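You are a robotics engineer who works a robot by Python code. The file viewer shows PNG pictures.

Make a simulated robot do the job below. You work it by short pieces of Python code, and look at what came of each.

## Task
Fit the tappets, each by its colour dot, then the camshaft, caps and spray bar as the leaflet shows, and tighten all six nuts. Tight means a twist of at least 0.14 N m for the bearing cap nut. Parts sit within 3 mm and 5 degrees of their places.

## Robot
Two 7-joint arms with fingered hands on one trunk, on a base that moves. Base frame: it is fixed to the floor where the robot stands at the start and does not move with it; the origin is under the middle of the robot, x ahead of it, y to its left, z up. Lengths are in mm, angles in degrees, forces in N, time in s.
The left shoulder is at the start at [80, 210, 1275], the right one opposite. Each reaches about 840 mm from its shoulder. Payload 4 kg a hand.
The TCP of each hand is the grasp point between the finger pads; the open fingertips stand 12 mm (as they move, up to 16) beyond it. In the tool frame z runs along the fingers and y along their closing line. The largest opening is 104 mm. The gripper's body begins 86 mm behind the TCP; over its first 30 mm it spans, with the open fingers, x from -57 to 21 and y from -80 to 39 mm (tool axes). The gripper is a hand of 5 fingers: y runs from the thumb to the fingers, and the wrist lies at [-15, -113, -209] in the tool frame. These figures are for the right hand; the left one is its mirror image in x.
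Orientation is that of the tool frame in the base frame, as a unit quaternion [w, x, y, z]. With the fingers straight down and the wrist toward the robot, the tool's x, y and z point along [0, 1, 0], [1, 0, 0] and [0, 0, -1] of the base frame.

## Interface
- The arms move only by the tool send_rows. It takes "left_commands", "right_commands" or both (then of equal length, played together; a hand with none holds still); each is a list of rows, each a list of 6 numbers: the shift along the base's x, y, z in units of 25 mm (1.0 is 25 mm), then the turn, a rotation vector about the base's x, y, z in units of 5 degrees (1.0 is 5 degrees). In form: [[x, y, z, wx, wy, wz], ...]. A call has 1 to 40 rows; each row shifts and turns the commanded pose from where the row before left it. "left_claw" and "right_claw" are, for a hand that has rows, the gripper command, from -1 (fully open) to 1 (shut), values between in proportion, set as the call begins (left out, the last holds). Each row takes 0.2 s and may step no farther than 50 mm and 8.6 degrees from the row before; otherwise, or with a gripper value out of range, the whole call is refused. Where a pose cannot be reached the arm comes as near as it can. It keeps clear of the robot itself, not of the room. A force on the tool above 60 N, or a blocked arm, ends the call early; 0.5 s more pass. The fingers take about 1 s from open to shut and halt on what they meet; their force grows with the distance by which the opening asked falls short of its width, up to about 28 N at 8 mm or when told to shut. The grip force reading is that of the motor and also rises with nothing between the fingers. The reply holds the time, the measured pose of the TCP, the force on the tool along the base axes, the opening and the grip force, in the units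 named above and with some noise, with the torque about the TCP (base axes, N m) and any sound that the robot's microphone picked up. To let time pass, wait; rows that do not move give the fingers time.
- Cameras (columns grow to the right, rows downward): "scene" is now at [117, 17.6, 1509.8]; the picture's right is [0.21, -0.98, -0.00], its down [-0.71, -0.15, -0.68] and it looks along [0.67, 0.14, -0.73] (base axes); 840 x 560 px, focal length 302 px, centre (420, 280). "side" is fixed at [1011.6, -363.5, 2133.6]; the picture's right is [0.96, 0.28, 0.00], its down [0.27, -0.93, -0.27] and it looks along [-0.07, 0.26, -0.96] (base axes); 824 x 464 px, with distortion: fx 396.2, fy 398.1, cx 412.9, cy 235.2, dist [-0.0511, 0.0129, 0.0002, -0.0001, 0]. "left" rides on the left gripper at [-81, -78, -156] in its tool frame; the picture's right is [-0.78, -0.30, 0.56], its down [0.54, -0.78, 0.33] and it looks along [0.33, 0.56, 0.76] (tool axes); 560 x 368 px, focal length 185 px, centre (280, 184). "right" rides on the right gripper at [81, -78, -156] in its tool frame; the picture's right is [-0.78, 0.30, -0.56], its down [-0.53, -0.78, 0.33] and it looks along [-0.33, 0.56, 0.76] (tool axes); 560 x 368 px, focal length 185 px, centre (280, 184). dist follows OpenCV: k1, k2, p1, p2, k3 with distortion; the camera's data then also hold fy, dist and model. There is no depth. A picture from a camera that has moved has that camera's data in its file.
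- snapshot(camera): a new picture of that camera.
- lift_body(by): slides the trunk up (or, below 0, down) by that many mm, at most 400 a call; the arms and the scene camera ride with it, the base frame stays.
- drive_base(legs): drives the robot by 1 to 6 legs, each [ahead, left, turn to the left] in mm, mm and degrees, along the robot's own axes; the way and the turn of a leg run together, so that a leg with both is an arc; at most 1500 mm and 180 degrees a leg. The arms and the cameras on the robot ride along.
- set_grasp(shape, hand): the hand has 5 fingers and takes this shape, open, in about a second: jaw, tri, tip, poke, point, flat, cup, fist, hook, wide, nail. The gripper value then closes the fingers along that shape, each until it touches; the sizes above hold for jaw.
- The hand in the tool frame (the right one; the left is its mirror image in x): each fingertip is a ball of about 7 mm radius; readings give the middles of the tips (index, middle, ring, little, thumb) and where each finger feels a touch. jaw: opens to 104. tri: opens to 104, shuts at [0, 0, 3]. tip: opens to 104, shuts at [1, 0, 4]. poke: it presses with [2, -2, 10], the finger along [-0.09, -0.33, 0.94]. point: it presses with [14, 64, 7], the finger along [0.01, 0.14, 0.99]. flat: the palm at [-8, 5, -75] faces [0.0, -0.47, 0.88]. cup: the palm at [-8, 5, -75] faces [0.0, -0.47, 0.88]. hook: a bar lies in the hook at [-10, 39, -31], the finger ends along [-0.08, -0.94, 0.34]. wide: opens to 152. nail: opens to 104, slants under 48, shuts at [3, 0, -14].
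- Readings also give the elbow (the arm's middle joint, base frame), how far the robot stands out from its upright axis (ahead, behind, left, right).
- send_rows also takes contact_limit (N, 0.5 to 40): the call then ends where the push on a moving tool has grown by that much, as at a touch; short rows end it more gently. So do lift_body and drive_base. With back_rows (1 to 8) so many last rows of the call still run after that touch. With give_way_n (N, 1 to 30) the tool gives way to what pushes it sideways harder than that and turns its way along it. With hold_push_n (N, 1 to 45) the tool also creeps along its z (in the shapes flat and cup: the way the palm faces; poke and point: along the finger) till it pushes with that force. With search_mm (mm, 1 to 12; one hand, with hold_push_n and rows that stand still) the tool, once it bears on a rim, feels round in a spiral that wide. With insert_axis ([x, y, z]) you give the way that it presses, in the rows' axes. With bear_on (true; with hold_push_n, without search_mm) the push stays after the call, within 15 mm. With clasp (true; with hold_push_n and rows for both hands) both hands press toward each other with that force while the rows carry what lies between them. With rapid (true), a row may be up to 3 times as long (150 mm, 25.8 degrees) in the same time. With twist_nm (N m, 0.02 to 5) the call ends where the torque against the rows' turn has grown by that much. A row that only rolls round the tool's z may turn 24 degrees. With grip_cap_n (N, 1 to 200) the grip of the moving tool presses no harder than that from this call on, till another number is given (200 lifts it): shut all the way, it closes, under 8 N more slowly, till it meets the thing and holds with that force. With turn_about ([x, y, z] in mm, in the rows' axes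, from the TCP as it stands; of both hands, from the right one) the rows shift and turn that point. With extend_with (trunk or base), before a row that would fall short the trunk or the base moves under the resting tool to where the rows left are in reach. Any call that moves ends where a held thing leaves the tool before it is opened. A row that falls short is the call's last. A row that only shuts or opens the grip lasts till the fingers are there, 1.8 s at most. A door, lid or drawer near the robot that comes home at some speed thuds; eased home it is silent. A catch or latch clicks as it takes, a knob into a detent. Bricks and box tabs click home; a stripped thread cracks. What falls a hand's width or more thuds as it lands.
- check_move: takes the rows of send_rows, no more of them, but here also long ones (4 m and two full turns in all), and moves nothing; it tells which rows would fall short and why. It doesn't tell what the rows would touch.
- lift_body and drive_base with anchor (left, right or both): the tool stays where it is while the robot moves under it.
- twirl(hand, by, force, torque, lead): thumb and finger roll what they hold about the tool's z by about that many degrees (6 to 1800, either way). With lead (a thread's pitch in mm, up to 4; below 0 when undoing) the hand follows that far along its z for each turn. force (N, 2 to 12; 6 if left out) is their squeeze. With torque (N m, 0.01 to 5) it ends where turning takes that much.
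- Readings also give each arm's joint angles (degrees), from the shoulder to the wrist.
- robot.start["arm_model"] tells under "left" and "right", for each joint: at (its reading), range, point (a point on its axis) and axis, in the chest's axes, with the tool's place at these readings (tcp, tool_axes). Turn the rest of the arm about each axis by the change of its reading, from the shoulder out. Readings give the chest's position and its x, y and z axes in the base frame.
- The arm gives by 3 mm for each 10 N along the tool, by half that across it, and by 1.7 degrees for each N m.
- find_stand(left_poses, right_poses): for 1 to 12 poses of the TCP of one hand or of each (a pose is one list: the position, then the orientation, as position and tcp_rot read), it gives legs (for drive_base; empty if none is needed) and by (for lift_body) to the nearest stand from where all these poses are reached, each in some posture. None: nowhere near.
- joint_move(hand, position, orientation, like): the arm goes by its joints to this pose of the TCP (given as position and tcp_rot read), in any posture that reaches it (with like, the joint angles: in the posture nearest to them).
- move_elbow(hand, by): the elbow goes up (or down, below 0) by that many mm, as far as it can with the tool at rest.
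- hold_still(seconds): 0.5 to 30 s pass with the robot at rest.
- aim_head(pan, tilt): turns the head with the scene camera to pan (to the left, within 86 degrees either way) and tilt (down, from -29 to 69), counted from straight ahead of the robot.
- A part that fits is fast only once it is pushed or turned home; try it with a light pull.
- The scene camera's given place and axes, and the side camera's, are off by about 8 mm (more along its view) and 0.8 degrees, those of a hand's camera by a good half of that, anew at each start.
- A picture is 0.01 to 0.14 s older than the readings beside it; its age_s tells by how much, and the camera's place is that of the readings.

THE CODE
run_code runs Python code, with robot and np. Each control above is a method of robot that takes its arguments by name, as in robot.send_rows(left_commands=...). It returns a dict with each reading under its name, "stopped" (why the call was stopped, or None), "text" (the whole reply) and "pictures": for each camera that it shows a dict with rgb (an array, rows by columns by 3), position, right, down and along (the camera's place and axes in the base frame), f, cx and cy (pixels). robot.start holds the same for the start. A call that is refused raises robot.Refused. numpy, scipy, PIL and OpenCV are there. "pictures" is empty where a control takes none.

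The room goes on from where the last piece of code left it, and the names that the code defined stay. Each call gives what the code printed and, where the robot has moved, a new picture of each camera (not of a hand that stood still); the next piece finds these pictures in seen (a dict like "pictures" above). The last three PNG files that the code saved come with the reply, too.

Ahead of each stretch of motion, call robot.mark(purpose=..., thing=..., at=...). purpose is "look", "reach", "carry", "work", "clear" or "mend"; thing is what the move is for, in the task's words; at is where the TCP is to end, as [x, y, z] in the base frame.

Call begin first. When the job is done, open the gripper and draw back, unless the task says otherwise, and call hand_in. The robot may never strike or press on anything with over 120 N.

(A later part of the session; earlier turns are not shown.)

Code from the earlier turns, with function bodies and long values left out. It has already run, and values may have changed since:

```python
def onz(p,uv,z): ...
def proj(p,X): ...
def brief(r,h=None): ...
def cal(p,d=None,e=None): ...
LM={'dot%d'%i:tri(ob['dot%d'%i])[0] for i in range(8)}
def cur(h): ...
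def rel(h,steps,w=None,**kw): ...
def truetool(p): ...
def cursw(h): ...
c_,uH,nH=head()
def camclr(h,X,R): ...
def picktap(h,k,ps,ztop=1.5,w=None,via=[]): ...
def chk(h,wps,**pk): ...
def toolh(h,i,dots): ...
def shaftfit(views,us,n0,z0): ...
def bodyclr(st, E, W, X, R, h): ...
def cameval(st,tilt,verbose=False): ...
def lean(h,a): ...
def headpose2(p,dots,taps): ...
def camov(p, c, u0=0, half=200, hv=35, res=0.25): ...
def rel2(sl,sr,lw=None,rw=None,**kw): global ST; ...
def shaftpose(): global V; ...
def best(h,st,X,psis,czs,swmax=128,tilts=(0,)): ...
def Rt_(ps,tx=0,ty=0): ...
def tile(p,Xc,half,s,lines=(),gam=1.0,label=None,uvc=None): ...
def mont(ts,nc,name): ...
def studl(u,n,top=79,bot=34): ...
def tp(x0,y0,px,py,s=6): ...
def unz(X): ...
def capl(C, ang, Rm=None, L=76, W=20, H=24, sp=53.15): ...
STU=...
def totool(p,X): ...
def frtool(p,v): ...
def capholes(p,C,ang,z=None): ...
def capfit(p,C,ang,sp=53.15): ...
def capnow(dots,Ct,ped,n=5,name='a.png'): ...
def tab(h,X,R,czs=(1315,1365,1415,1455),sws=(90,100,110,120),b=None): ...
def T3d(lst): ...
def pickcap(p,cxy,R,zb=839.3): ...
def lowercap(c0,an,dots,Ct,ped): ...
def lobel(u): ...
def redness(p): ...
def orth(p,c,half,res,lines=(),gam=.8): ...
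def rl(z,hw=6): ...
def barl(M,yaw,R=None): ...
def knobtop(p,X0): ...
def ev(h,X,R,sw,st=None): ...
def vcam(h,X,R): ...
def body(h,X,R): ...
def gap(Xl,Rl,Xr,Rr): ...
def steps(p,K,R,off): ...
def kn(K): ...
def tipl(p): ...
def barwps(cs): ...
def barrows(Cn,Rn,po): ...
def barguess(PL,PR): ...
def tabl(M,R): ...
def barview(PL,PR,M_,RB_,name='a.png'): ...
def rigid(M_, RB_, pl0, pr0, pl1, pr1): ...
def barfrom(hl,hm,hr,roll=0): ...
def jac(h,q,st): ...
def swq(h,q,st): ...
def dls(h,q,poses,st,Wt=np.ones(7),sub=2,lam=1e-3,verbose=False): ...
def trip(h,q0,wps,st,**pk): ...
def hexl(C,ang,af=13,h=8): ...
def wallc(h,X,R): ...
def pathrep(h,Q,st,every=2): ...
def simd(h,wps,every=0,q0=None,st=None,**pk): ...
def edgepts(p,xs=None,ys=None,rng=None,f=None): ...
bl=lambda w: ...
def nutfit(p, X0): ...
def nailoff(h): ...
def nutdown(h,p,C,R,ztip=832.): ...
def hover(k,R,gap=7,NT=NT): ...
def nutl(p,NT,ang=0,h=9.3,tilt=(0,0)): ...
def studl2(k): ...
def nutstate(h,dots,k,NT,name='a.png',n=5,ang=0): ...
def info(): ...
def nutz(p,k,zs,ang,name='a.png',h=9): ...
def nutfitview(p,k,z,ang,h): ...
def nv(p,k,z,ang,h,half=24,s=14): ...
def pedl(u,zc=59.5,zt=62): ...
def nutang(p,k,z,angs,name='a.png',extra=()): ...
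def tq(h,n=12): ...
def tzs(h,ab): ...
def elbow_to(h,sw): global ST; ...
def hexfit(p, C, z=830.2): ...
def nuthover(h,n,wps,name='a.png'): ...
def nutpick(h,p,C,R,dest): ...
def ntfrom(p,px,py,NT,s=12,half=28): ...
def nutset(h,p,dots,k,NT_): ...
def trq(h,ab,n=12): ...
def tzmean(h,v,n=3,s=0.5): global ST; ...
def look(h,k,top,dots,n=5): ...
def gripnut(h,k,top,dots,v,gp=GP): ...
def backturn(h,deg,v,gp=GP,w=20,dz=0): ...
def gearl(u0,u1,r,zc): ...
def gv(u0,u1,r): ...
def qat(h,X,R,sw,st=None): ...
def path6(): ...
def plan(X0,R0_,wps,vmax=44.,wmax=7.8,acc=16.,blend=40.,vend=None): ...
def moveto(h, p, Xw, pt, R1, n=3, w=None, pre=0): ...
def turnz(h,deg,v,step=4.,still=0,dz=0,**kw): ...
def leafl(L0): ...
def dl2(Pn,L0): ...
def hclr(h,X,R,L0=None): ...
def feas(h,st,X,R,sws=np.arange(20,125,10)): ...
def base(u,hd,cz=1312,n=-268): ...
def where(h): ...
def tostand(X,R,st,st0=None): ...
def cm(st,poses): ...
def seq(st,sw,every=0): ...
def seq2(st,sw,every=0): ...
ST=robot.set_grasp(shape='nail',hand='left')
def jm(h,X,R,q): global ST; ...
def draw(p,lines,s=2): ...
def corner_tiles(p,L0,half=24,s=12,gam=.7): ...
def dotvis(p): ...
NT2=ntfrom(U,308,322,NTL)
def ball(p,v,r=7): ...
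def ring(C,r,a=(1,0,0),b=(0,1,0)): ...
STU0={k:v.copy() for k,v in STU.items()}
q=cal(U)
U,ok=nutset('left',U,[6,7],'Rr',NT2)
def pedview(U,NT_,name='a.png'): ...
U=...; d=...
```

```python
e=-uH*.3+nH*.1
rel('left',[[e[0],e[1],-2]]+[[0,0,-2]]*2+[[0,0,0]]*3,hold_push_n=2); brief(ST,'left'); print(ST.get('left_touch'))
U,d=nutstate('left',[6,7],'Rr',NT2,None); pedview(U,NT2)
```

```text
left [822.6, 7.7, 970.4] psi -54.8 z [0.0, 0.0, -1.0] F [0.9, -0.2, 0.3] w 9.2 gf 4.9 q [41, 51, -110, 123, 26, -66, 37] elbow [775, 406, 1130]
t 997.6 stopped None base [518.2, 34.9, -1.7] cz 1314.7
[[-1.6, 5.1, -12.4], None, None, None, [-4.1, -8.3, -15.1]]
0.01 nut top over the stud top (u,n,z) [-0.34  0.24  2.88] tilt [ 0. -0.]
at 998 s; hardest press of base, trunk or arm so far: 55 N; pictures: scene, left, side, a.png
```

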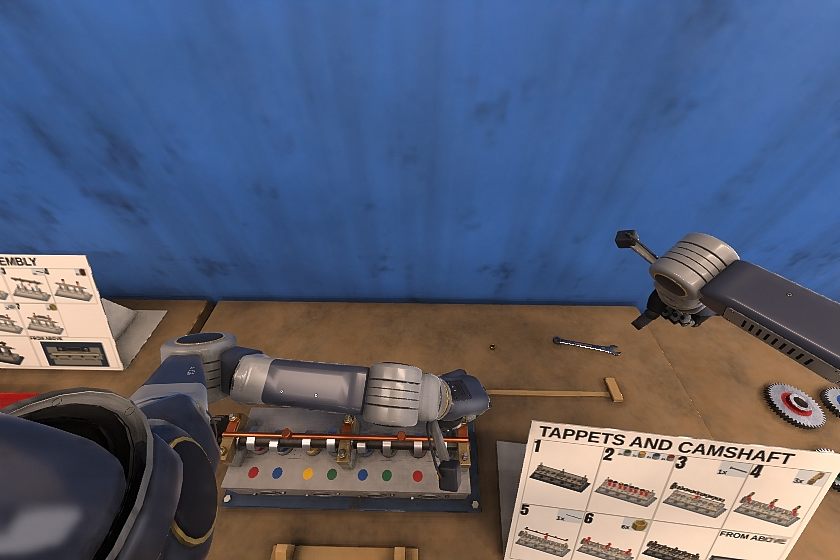

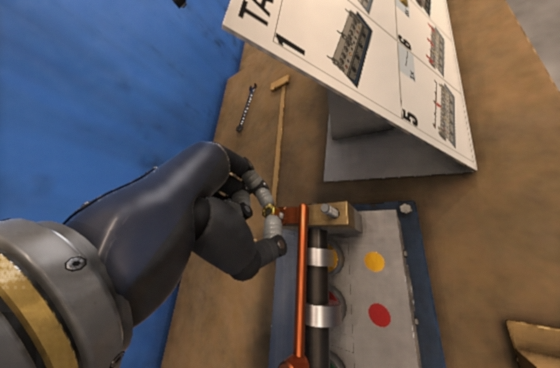

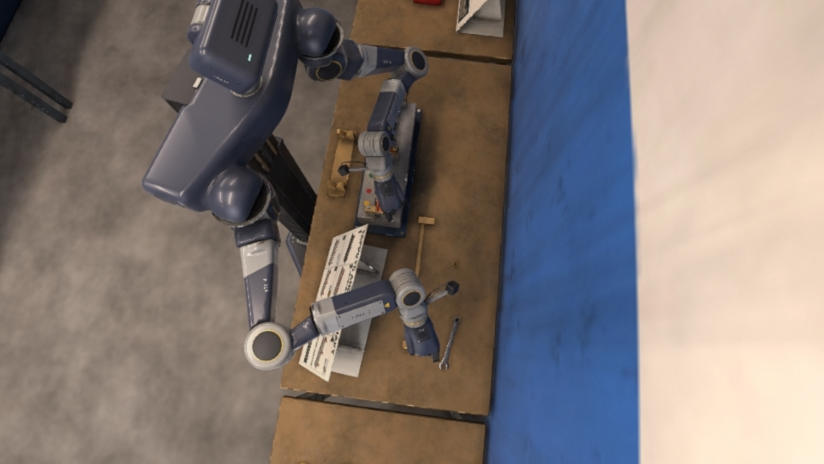

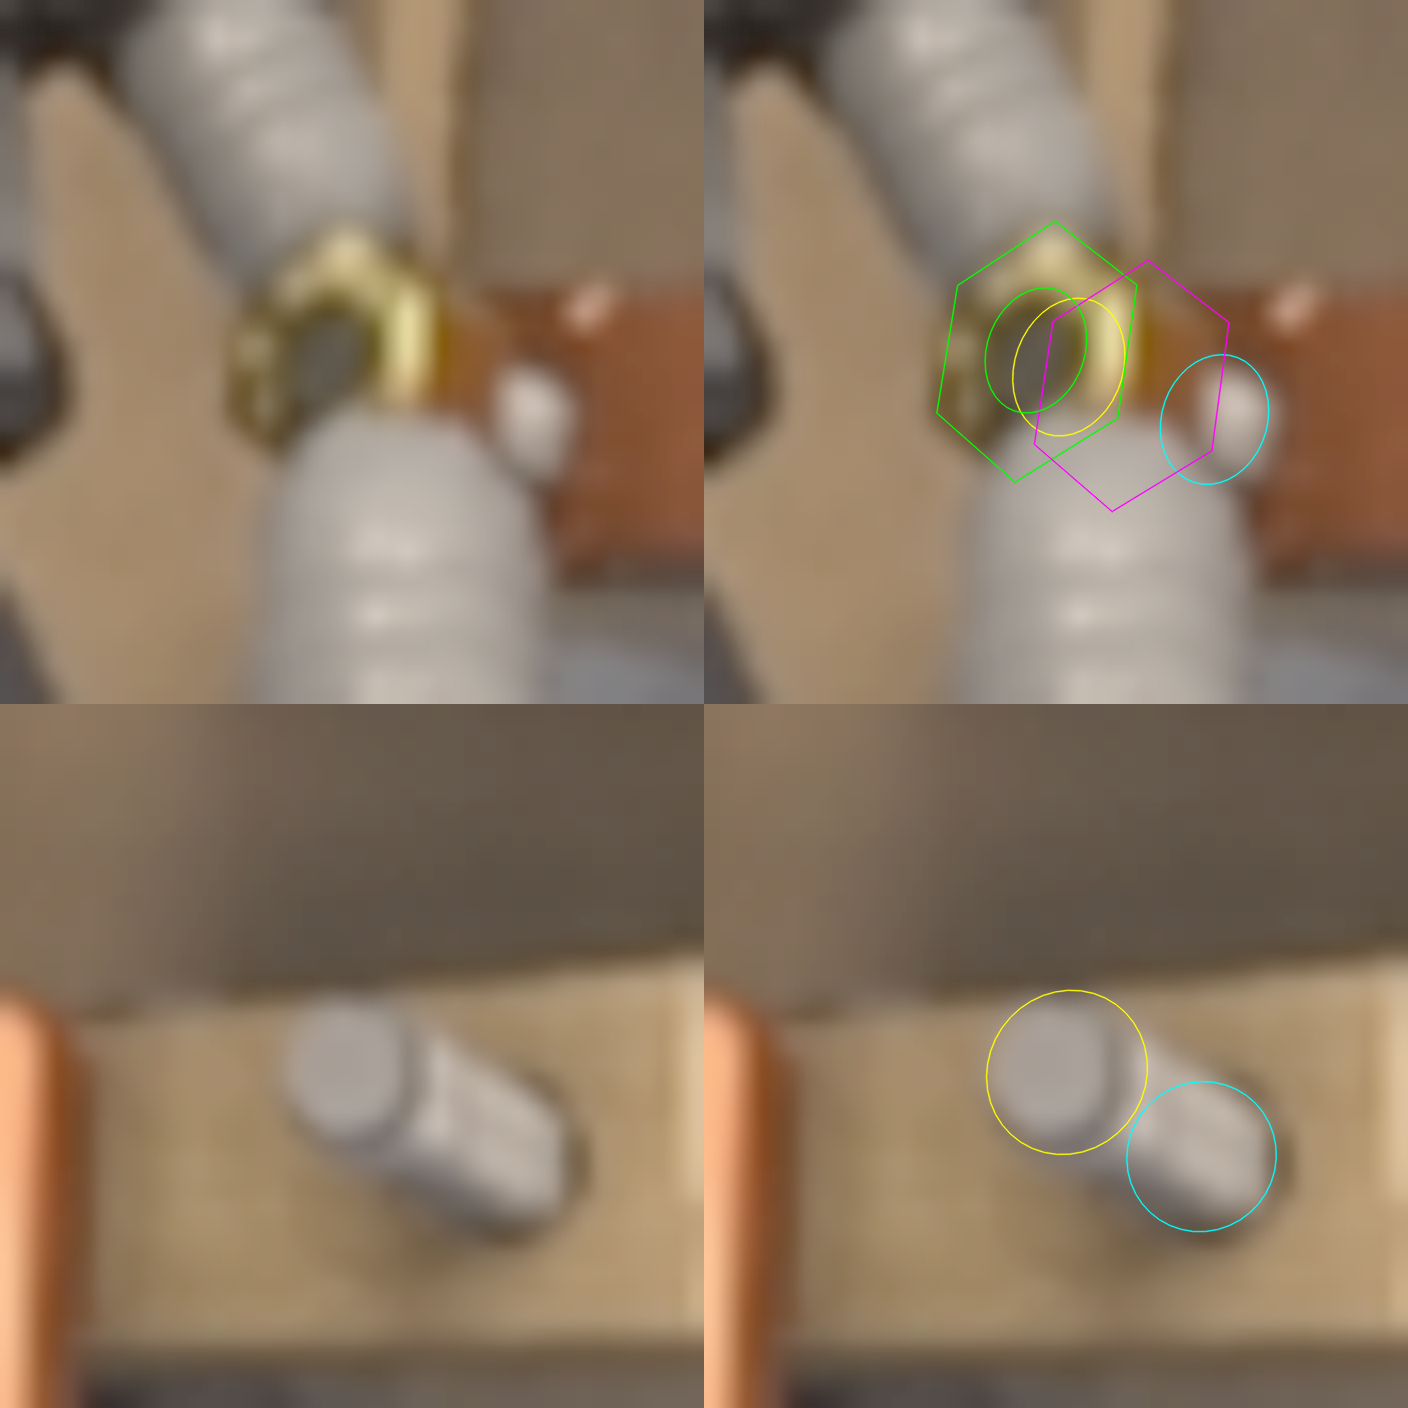

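```python
rel('left',[[0,0,-1.5]]*2+[[0,0,0]]*2,hold_push_n=2); brief(ST,'left'); print(ST.get('left_touch'))
U,d=nutstate('left',[6,7],'Rr',NT2,None)
if -d[2]<1.2:
    rel('left',[[0,0,0]]*2,w=18); brief(ST,'left'); print(ST.get('left_touch'),[ST['left_fingertips'][i] for i in (0,4)])
    U,v=look('left','Rr',-1.6,[6,7])
    mont([tile(U,STU['Rr'],22,16,l,.6) for l in ([],hexl(STU['Rr']+[0,0,-1.6],-55,13,9.3)+studl2('Rr'))],2,'a.png')
else: pedview(U,NT2)
```

```text
left [821.8, 7.7, 965.2] psi -54.8 z [0.0, 0.0, -1.0] F [1.0, -1.7, 3.6] w 9.7 gf 4.7 q [41, 51, -111, 122, 25, -65, 37] elbow [771, 407, 1130]
t 998.7 stopped None base [518.2, 34.9, -1.7] cz 1314.7
[[-0.1, 5.8, -10.0], None, None, None, [-1.8, -8.5, -15.0]]
0.01 nut top over the stud top (u,n,z) [-0.69  0.55 -1.51] tilt [0. 0.]
left [821.8, 7.6, 965.1] psi -54.8 z [0.0, 0.0, -1.0] F [0.5, -0.3, -0.4] w 19.1 gf 0.0 q [41, 51, -111, 122, 25, -65, 37] elbow [771, 407, 1130]
t 1000.2 stopped None base [518.1, 34.9, -1.7] cz 1314.7
None [[-3.1, 15.8, -13.9], [-2.3, -17.3, -15.4]]
fit 0.01 nut top in tool [ -4.97  -1.74 -18.49]
at 1000 s; hardest press of base, trunk or arm so far: 55 N; pictures: scene, left, side, a.png
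```

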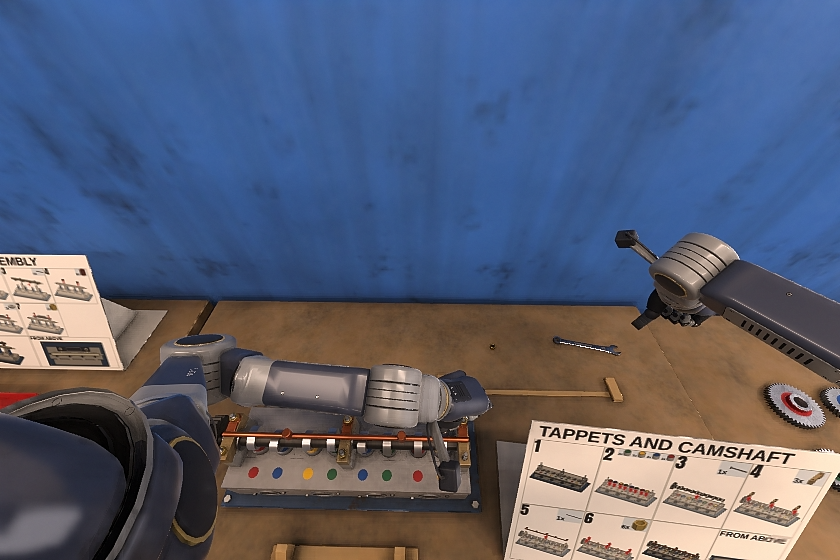

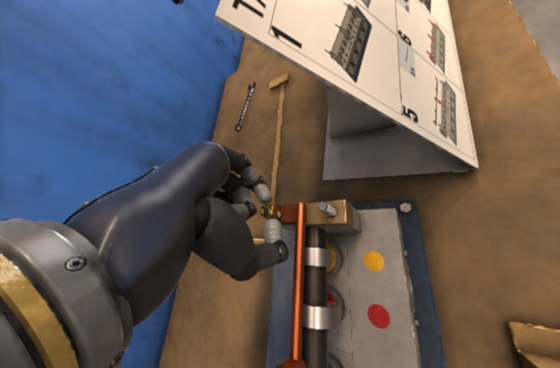

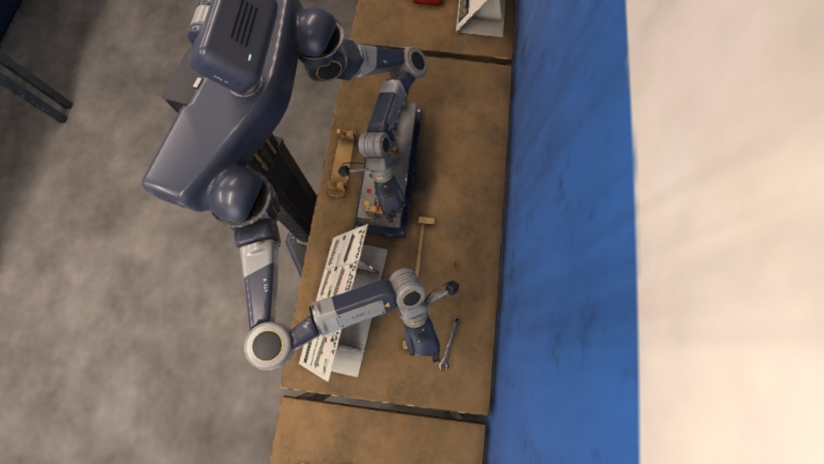

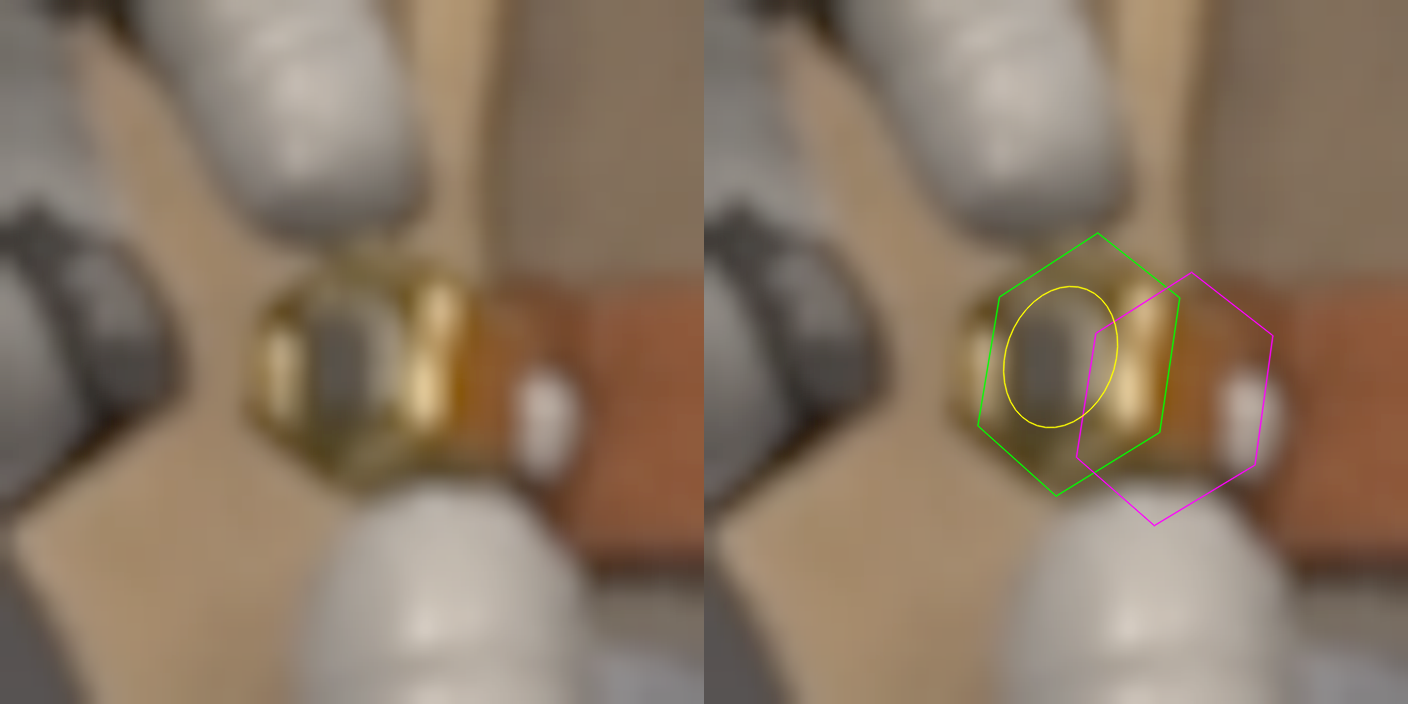

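```python
robot.mark(purpose='work',thing='bearing cap nut',at=[float(x) for x in cur('left')[0]-[0,0,3]])
rel('left',[[0,0,1.3]])
ST=robot.twirl(hand='left',by=600,force=7,lead=1.25); brief(ST,'left'); print(info())
U,v=look('left','Rr',-3,[6,7])
def nutview(U,k,top,angs,name='a.png'):
    ts=[tile(U,STU[k]+[0,0,-4],14,16,l,.6) for l in ([],hexl(STU[k]+[0,0,top],angs[0],13,9.3)+studl2(k))]
    mont(ts+[np.zeros_like(ts[0])]+nutang(U,k,top,angs,None),3,name)
nutview(U,'Rr',-3,[-55,-40,-25,-10,-70][:2])
```

```text
left [822.2, 7.3, 963.8] psi -54.8 z [0.0, 0.0, -1.0] F [-0.1, -0.6, -0.3] w 17.4 gf 0.0 q [41, 50, -111, 122, 25, -65, 37] elbow [773, 405, 1128]
t 1039.1 stopped None base [518.2, 34.9, -1.7] cz 1314.7
['fingers rolled: 598.0', 'strokes: 18']
fit 0.01 nut top in tool [ -4.    -2.44 -17.58]
at 1039 s; hardest press of base, trunk or arm so far: 55 N; pictures: scene, side, a.png
```

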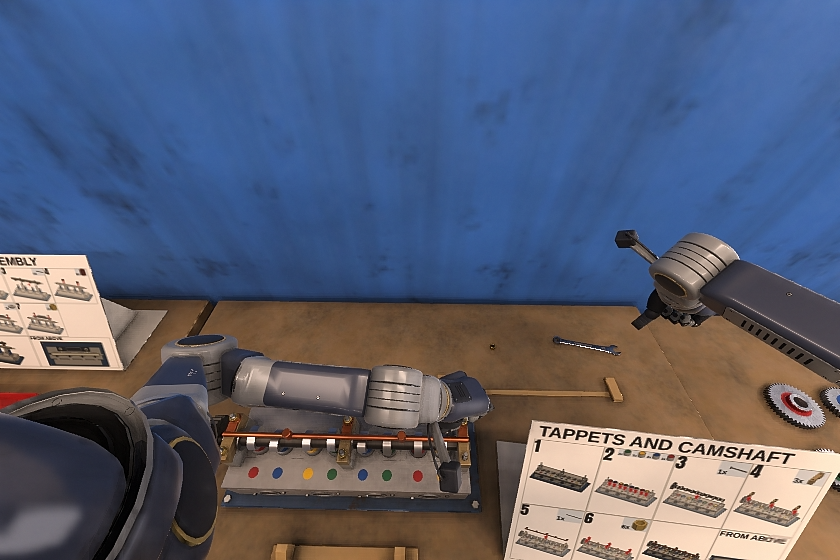

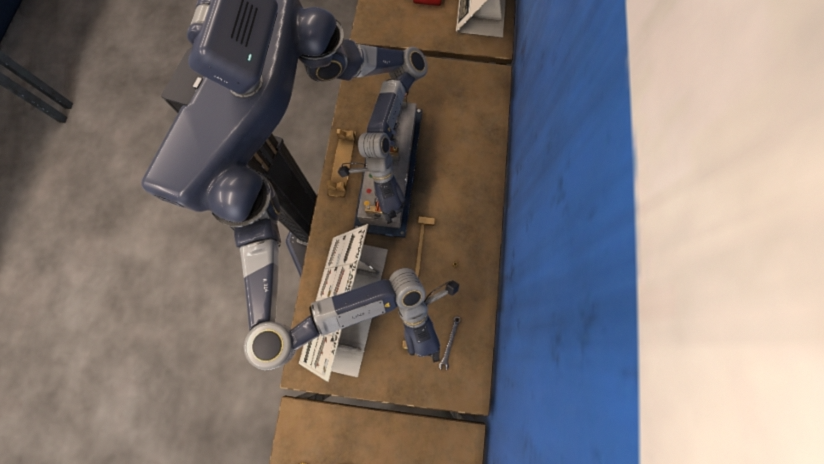

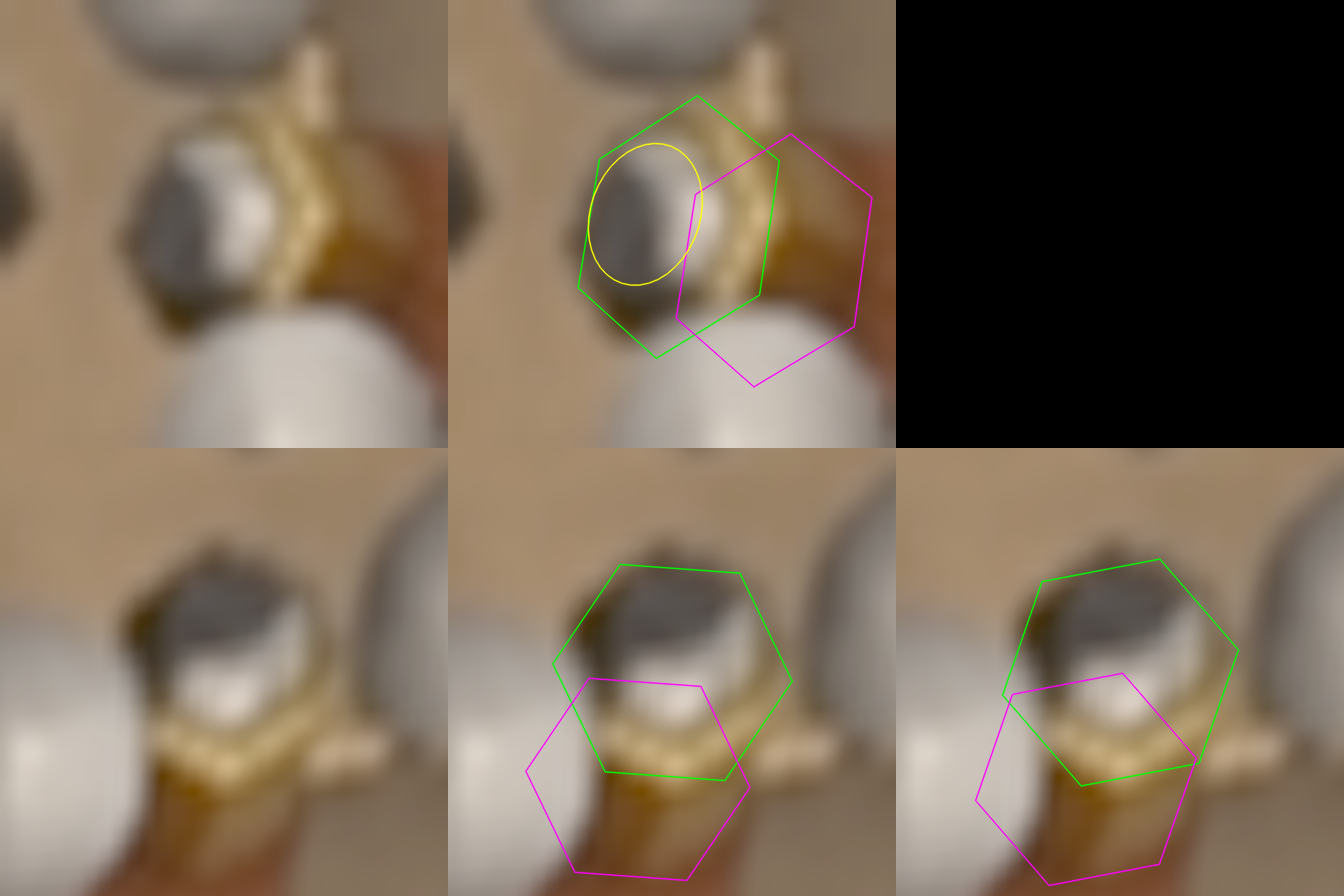

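```python
STU['Rr']=STU['Rr']+nH*0.9
rel('left',[[0,0,.5]])
ST=robot.twirl(hand='left',by=480,force=7,lead=1.25); brief(ST,'left'); print(info())
U,v=look('left','Rr',-5.7,[6,7]); nutview(U,'Rr',-5.7,[-55,-25])
```

```text
left [822.0, 6.1, 963.9] psi -54.8 z [0.0, 0.0, -1.0] F [-0.8, -0.1, -1.2] w 18.2 gf 0.1 q [41, 51, -111, 122, 25, -65, 37] elbow [772, 404, 1128]
t 1072.2 stopped None base [518.2, 34.9, -1.7] cz 1314.7
['fingers rolled: 480.0', 'strokes: 15']
fit 0.01 nut top in tool [ -3.3   -2.41 -14.07]
at 1072 s; hardest press of base, trunk or arm so far: 55 N; pictures: scene, side, a.png
```

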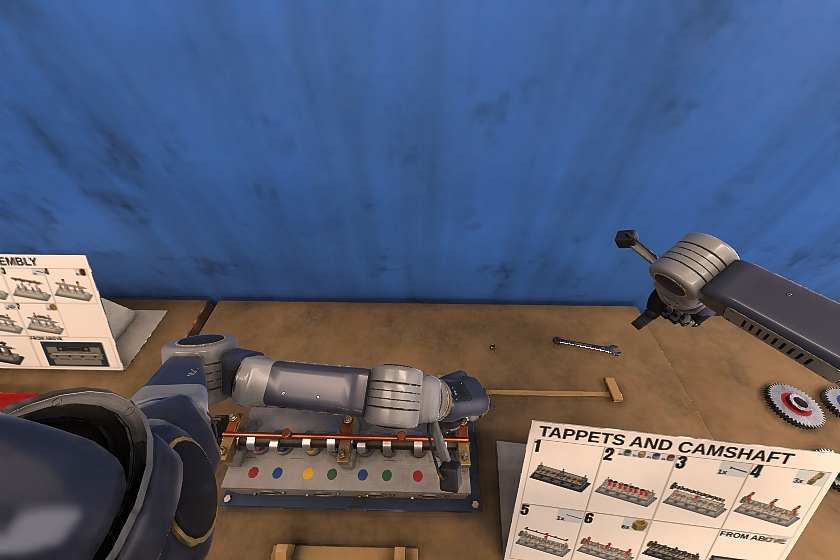

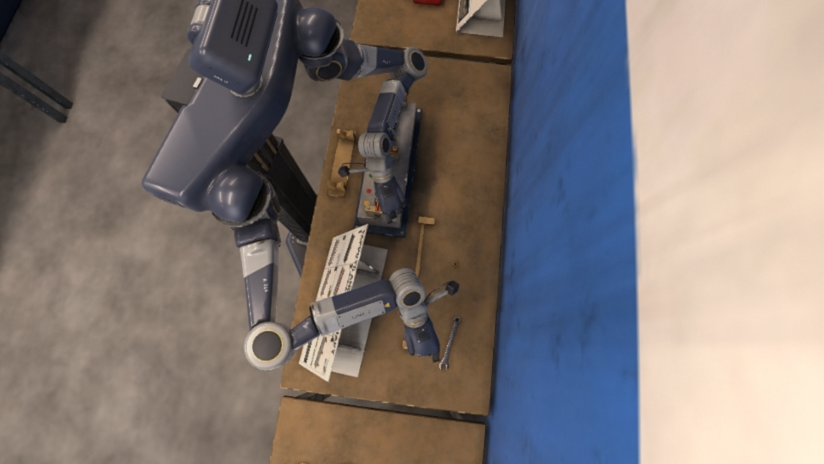

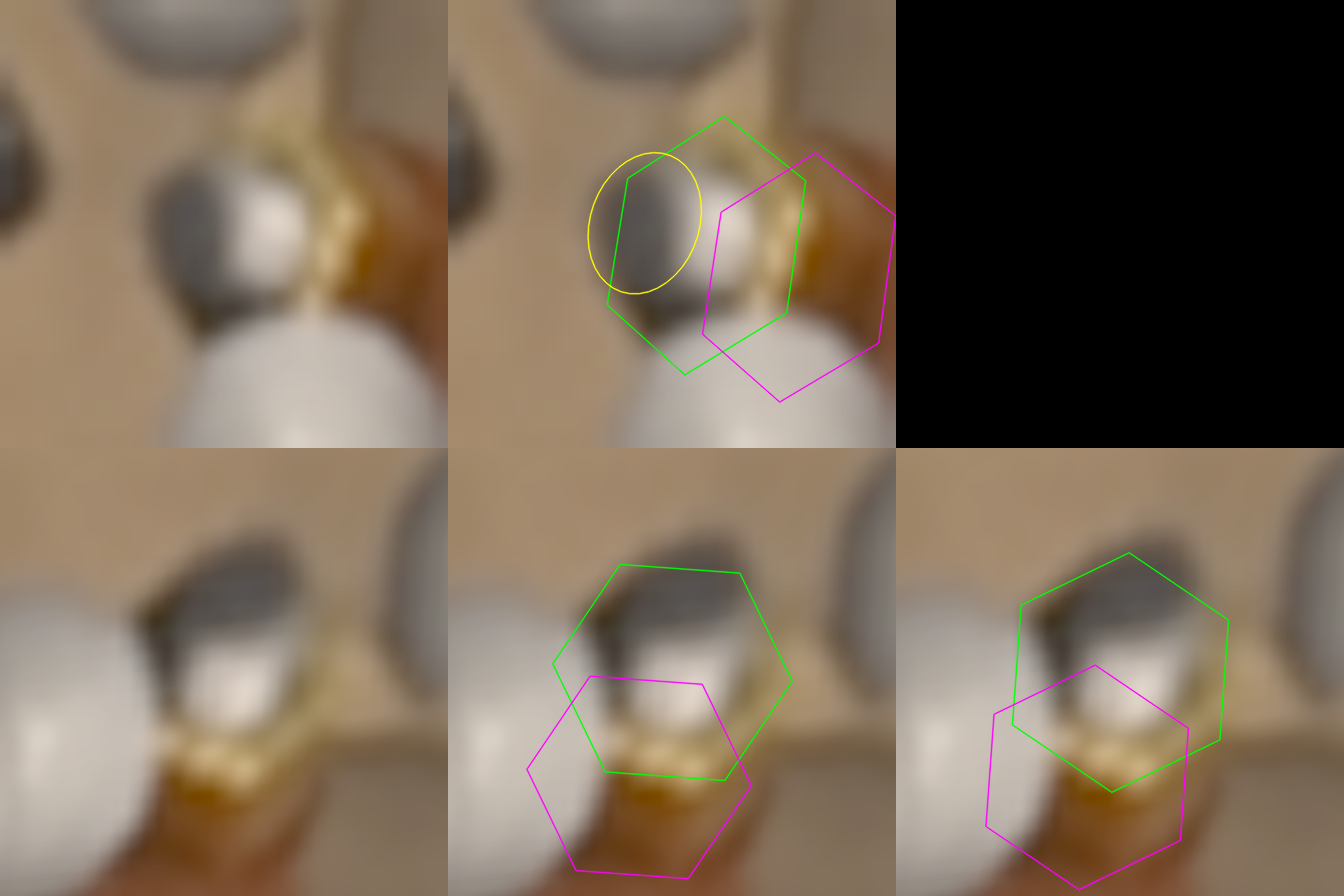

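```python
U0=U
X,R=cur('left'); d=R@(v-np.array([-3.6,-1.8,-16.])); rel('left',[d])
ST=robot.twirl(hand='left',by=100,force=7,lead=1.25); brief(ST,'left'); print(info())
U,v=look('left','Rr',-5.7,[6,7]); nutview(U,'Rr',-5.7,[-15,-45])
```

```text
left [820.8, 8.0, 961.5] psi -54.8 z [0.0, 0.0, -1.0] F [0.1, -1.1, -0.9] w 15.9 gf 0.0 q [41, 50, -112, 122, 25, -65, 37] elbow [772, 407, 1128]
t 1085.9 stopped None base [518.2, 34.9, -1.7] cz 1314.7
['fingers rolled: 99.0', 'strokes: 5']
fit 0.01 nut top in tool [ -2.52  -1.1  -16.32]
at 1086 s; hardest press of base, trunk or arm so far: 55 N; pictures: scene, side, a.png
```

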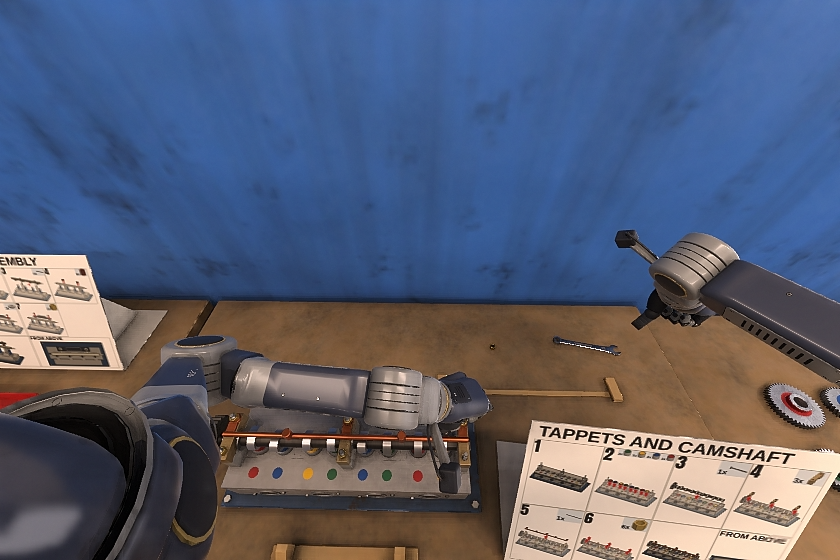

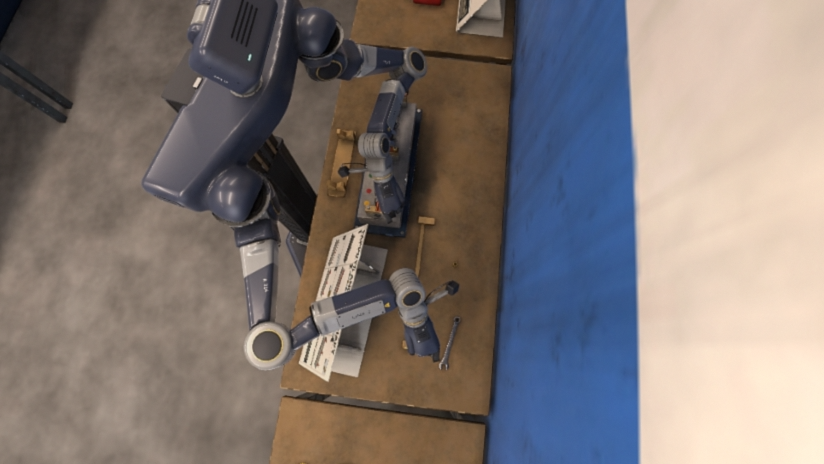

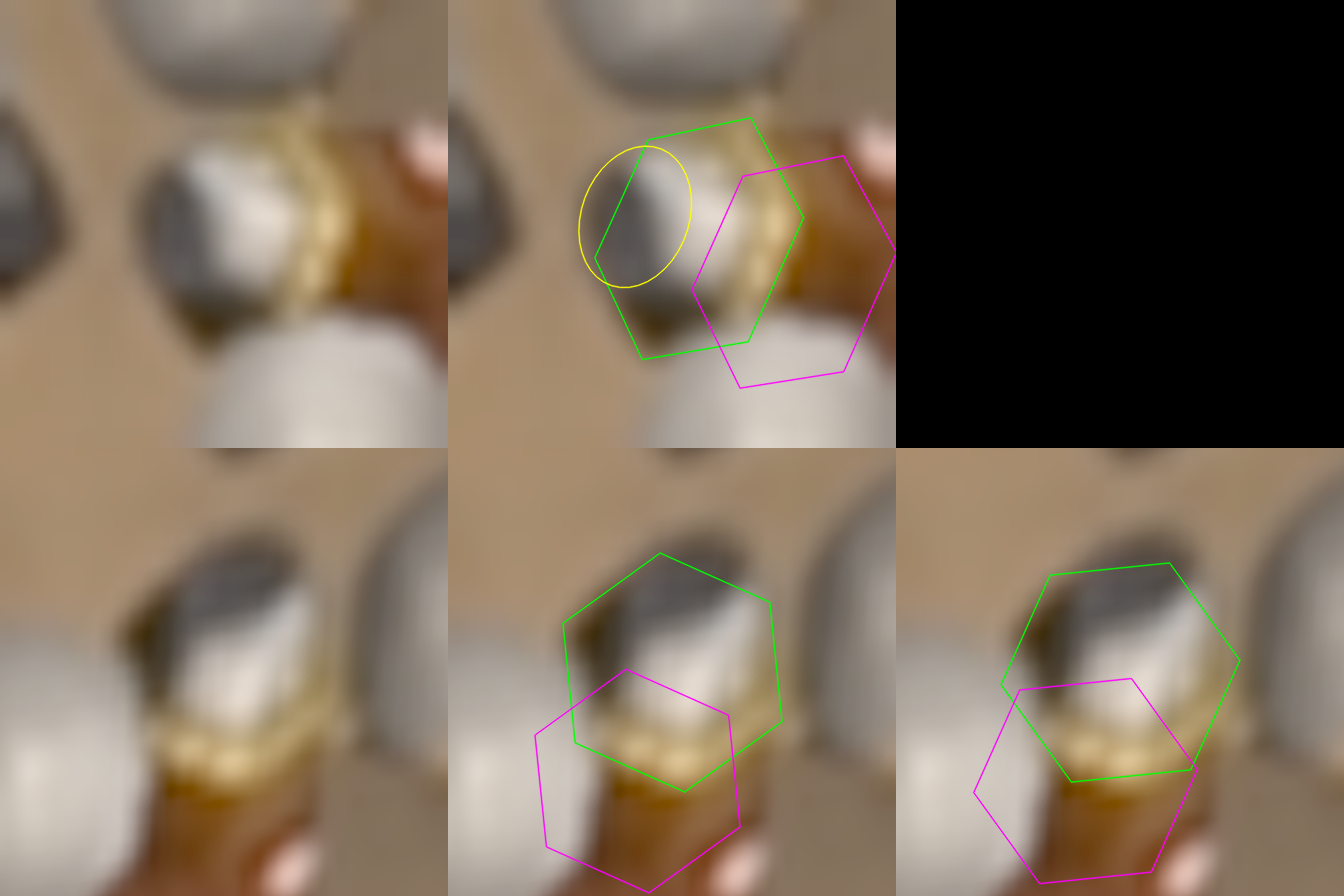

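```python
Wn=STU['Rr']+[0,0,-5.7]
R1=Rt_(-76,5,0); GL=np.array([-3.7,-2,-14.7])
print([ev('left',Wn-Rt_(a,5,0)@GL,Rt_(a,5,0),60) for a in (-76,-100,-124)])
robot.mark(purpose='work',thing='bearing cap nut',at=[float(x) for x in Wn-R1@GL])
moveto('left',U,Wn,GL,R1,n=4,w=20)
U,v=look('left','Rr',-5.7,[6,7]); nutview(U,'Rr',-5.7,[-13,-23]); print({i:np.round(proj(cal(U),LM['dot%d'%i])[0]).astype(int).tolist() for i in (4,5,6,7)})
```

```text
[(153, 64, 32, 88, 138, [37, 52, -101, 115, 48, -66, 5]), (153, 59, 39, 94, 148, [34, 52, -95, 108, 67, -68, -27]), (146, 52, 38, 109, 152, [26, 54, -89, 99, 79, -77, -53])]
left [823.8, 6.7, 965.5] psi -76.0 z [-0.02, 0.078, -0.997] F [0.2, -0.4, 0.8] w 19.3 gf 0.1 q [35, 62, -107, 116, 50, -57, 14] elbow [817, 403, 1180]
t 1087.3 stopped None base [518.2, 34.9, -1.7] cz 1314.7
None
fit 0.01 nut top in tool [ -3.97  -2.5  -14.03]
{4: [490, 437], 5: [444, 352], 6: [402, 273], 7: [377, 226]}
at 1087 s; hardest press of base, trunk or arm so far: 55 N; pictures: scene, left, side, a.png
```

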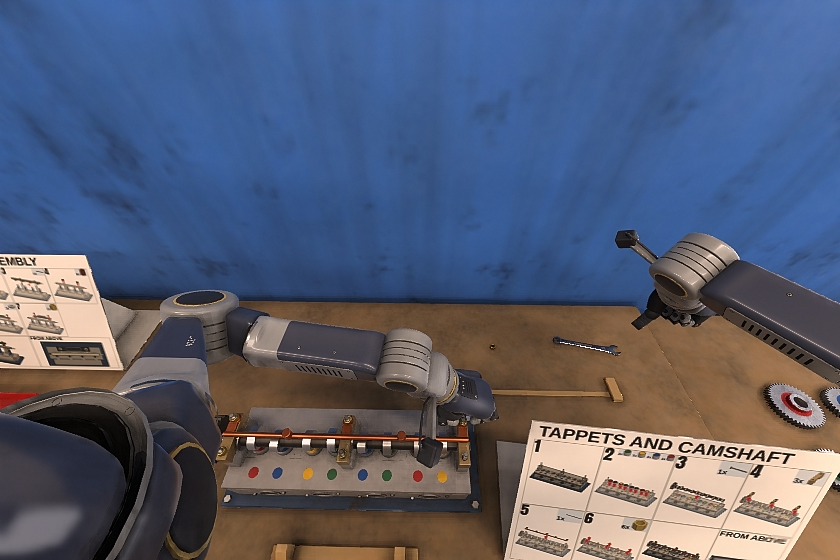

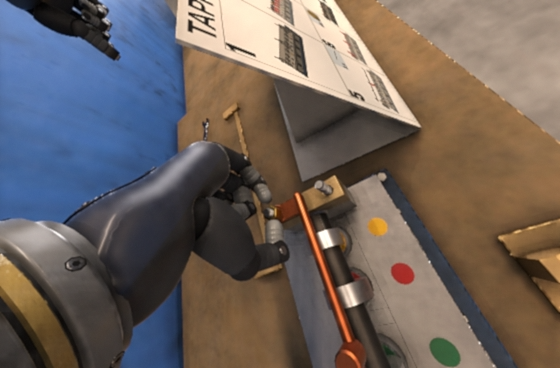

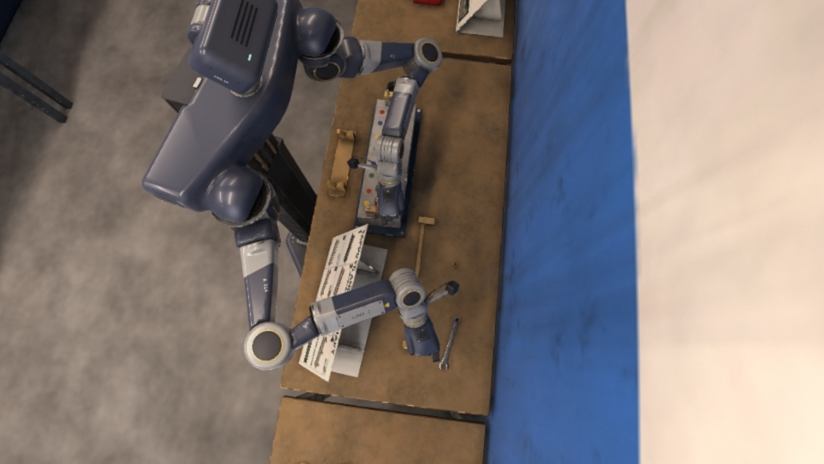

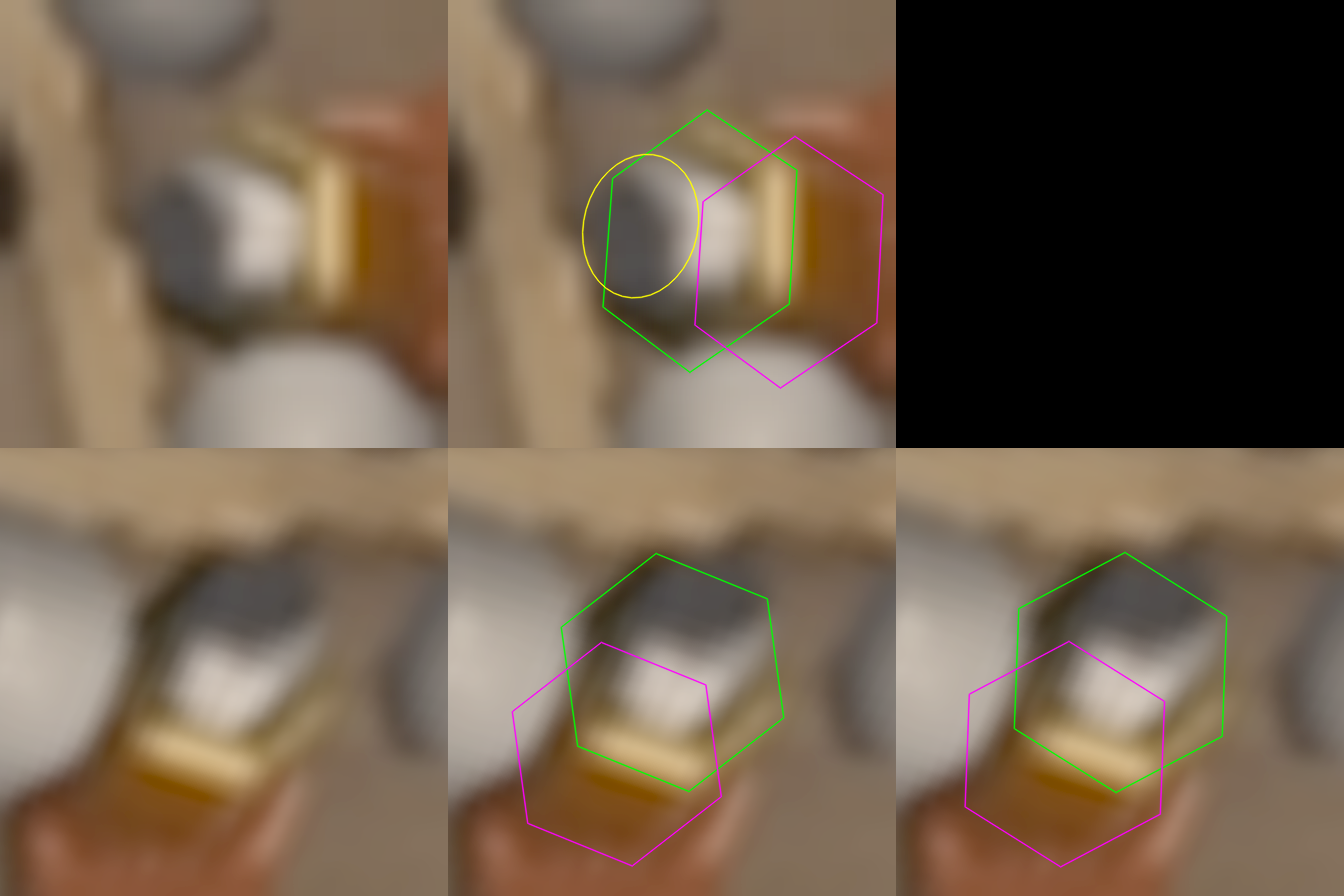

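```python
print(round(cursw('left')))
m,Q=simd('left',[(Wn-Rt_(-124,5,0)@GL,Rt_(-124,5,0))],2)
X,R=cur('left'); d=R@(v-GL)
rel('left',[d,[0,0,0],[0,0,0],[0,0,0]],w=0,grip_cap_n=200); brief(ST,'left'); print([ST['left_fingertips'][i] for i in (0,4)],ST.get('left_touch'),ST['left_wrist_torque'])
U,v=look('left','Rr',-5.7,[5,6,7])
t=turnz('left',-46,v,twist_nm=0.2)
U,v=look('left','Rr',-5.7,[5,6,7]); nutview(U,'Rr',-5.7,[-30,-45]); print(info())
```

```text
73
0 [822   7 965] tilt 5 sw 74 [  35   63 -107  115   53  -56   11] [155  65  32  56 138 140 339   6]
2 [822   6 964] tilt 5 sw 79 [  33   67 -106  112   66  -52   -6] [156  62  35  52 148 145 319   6]
4 [822   5 964] tilt 5 sw 82 [  29   70 -105  106   81  -53  -28] [153  58  41  53 158 151 296   6]
6 [822   4 963] tilt 5 sw 82 [  26   70 -103  101   91  -58  -46] [148  53  44  58 158 154 279   7]
8 [822   3 963] tilt 5 sw 82 [  24   70 -102   99   94  -60  -52] [146  52  45  60 157 152 274   7]
rows 9 min arm,hand,margin,|q6|,head,cam,wall,stud [146  52  32  52 138 140 274   6]
left [822.6, 5.8, 965.5] psi -76.0 z [-0.02, 0.078, -0.997] F [0.4, -0.9, 1.6] w 6.9 gf 28.4 q [35, 62, -107, 116, 50, -57, 14] elbow [813, 403, 1181]
t 1089.0 stopped None base [518.2, 34.9, -1.7] cz 1314.7
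[[-2.9, 9.7, -13.1], [-3.3, -14.2, -15.0]] [[-0.6, 5.0, -8.4], None, None, None, [-1.2, -7.5, -8.8]] [-0.04, 0.02, 0.01]
fit 0.03 nut top in tool [ -4.2   -2.1  -13.83]
psi -121.5 [821.7, 4.4, 963.8] Tz 0.19 [-0.02, 0.02, 0.19] [3.0, -3.0, 3.3] w 6.6 27.6 [[-2.6, 10.3, -13.1], [-3.9, -13.0, -15.3]] [[-6.2, 6.0, -6.8], None, None, None, [-1.3, -7.8, -8.9]] None sw 82
fit 0.04 nut top in tool [ -4.99  -1.29 -13.46]
["left joints allow a turn about the tool's z of: [160.0, -130.0]"]
at 1093 s; hardest press of base, trunk or arm so far: 55 N; pictures: scene, left, side, a.png
```

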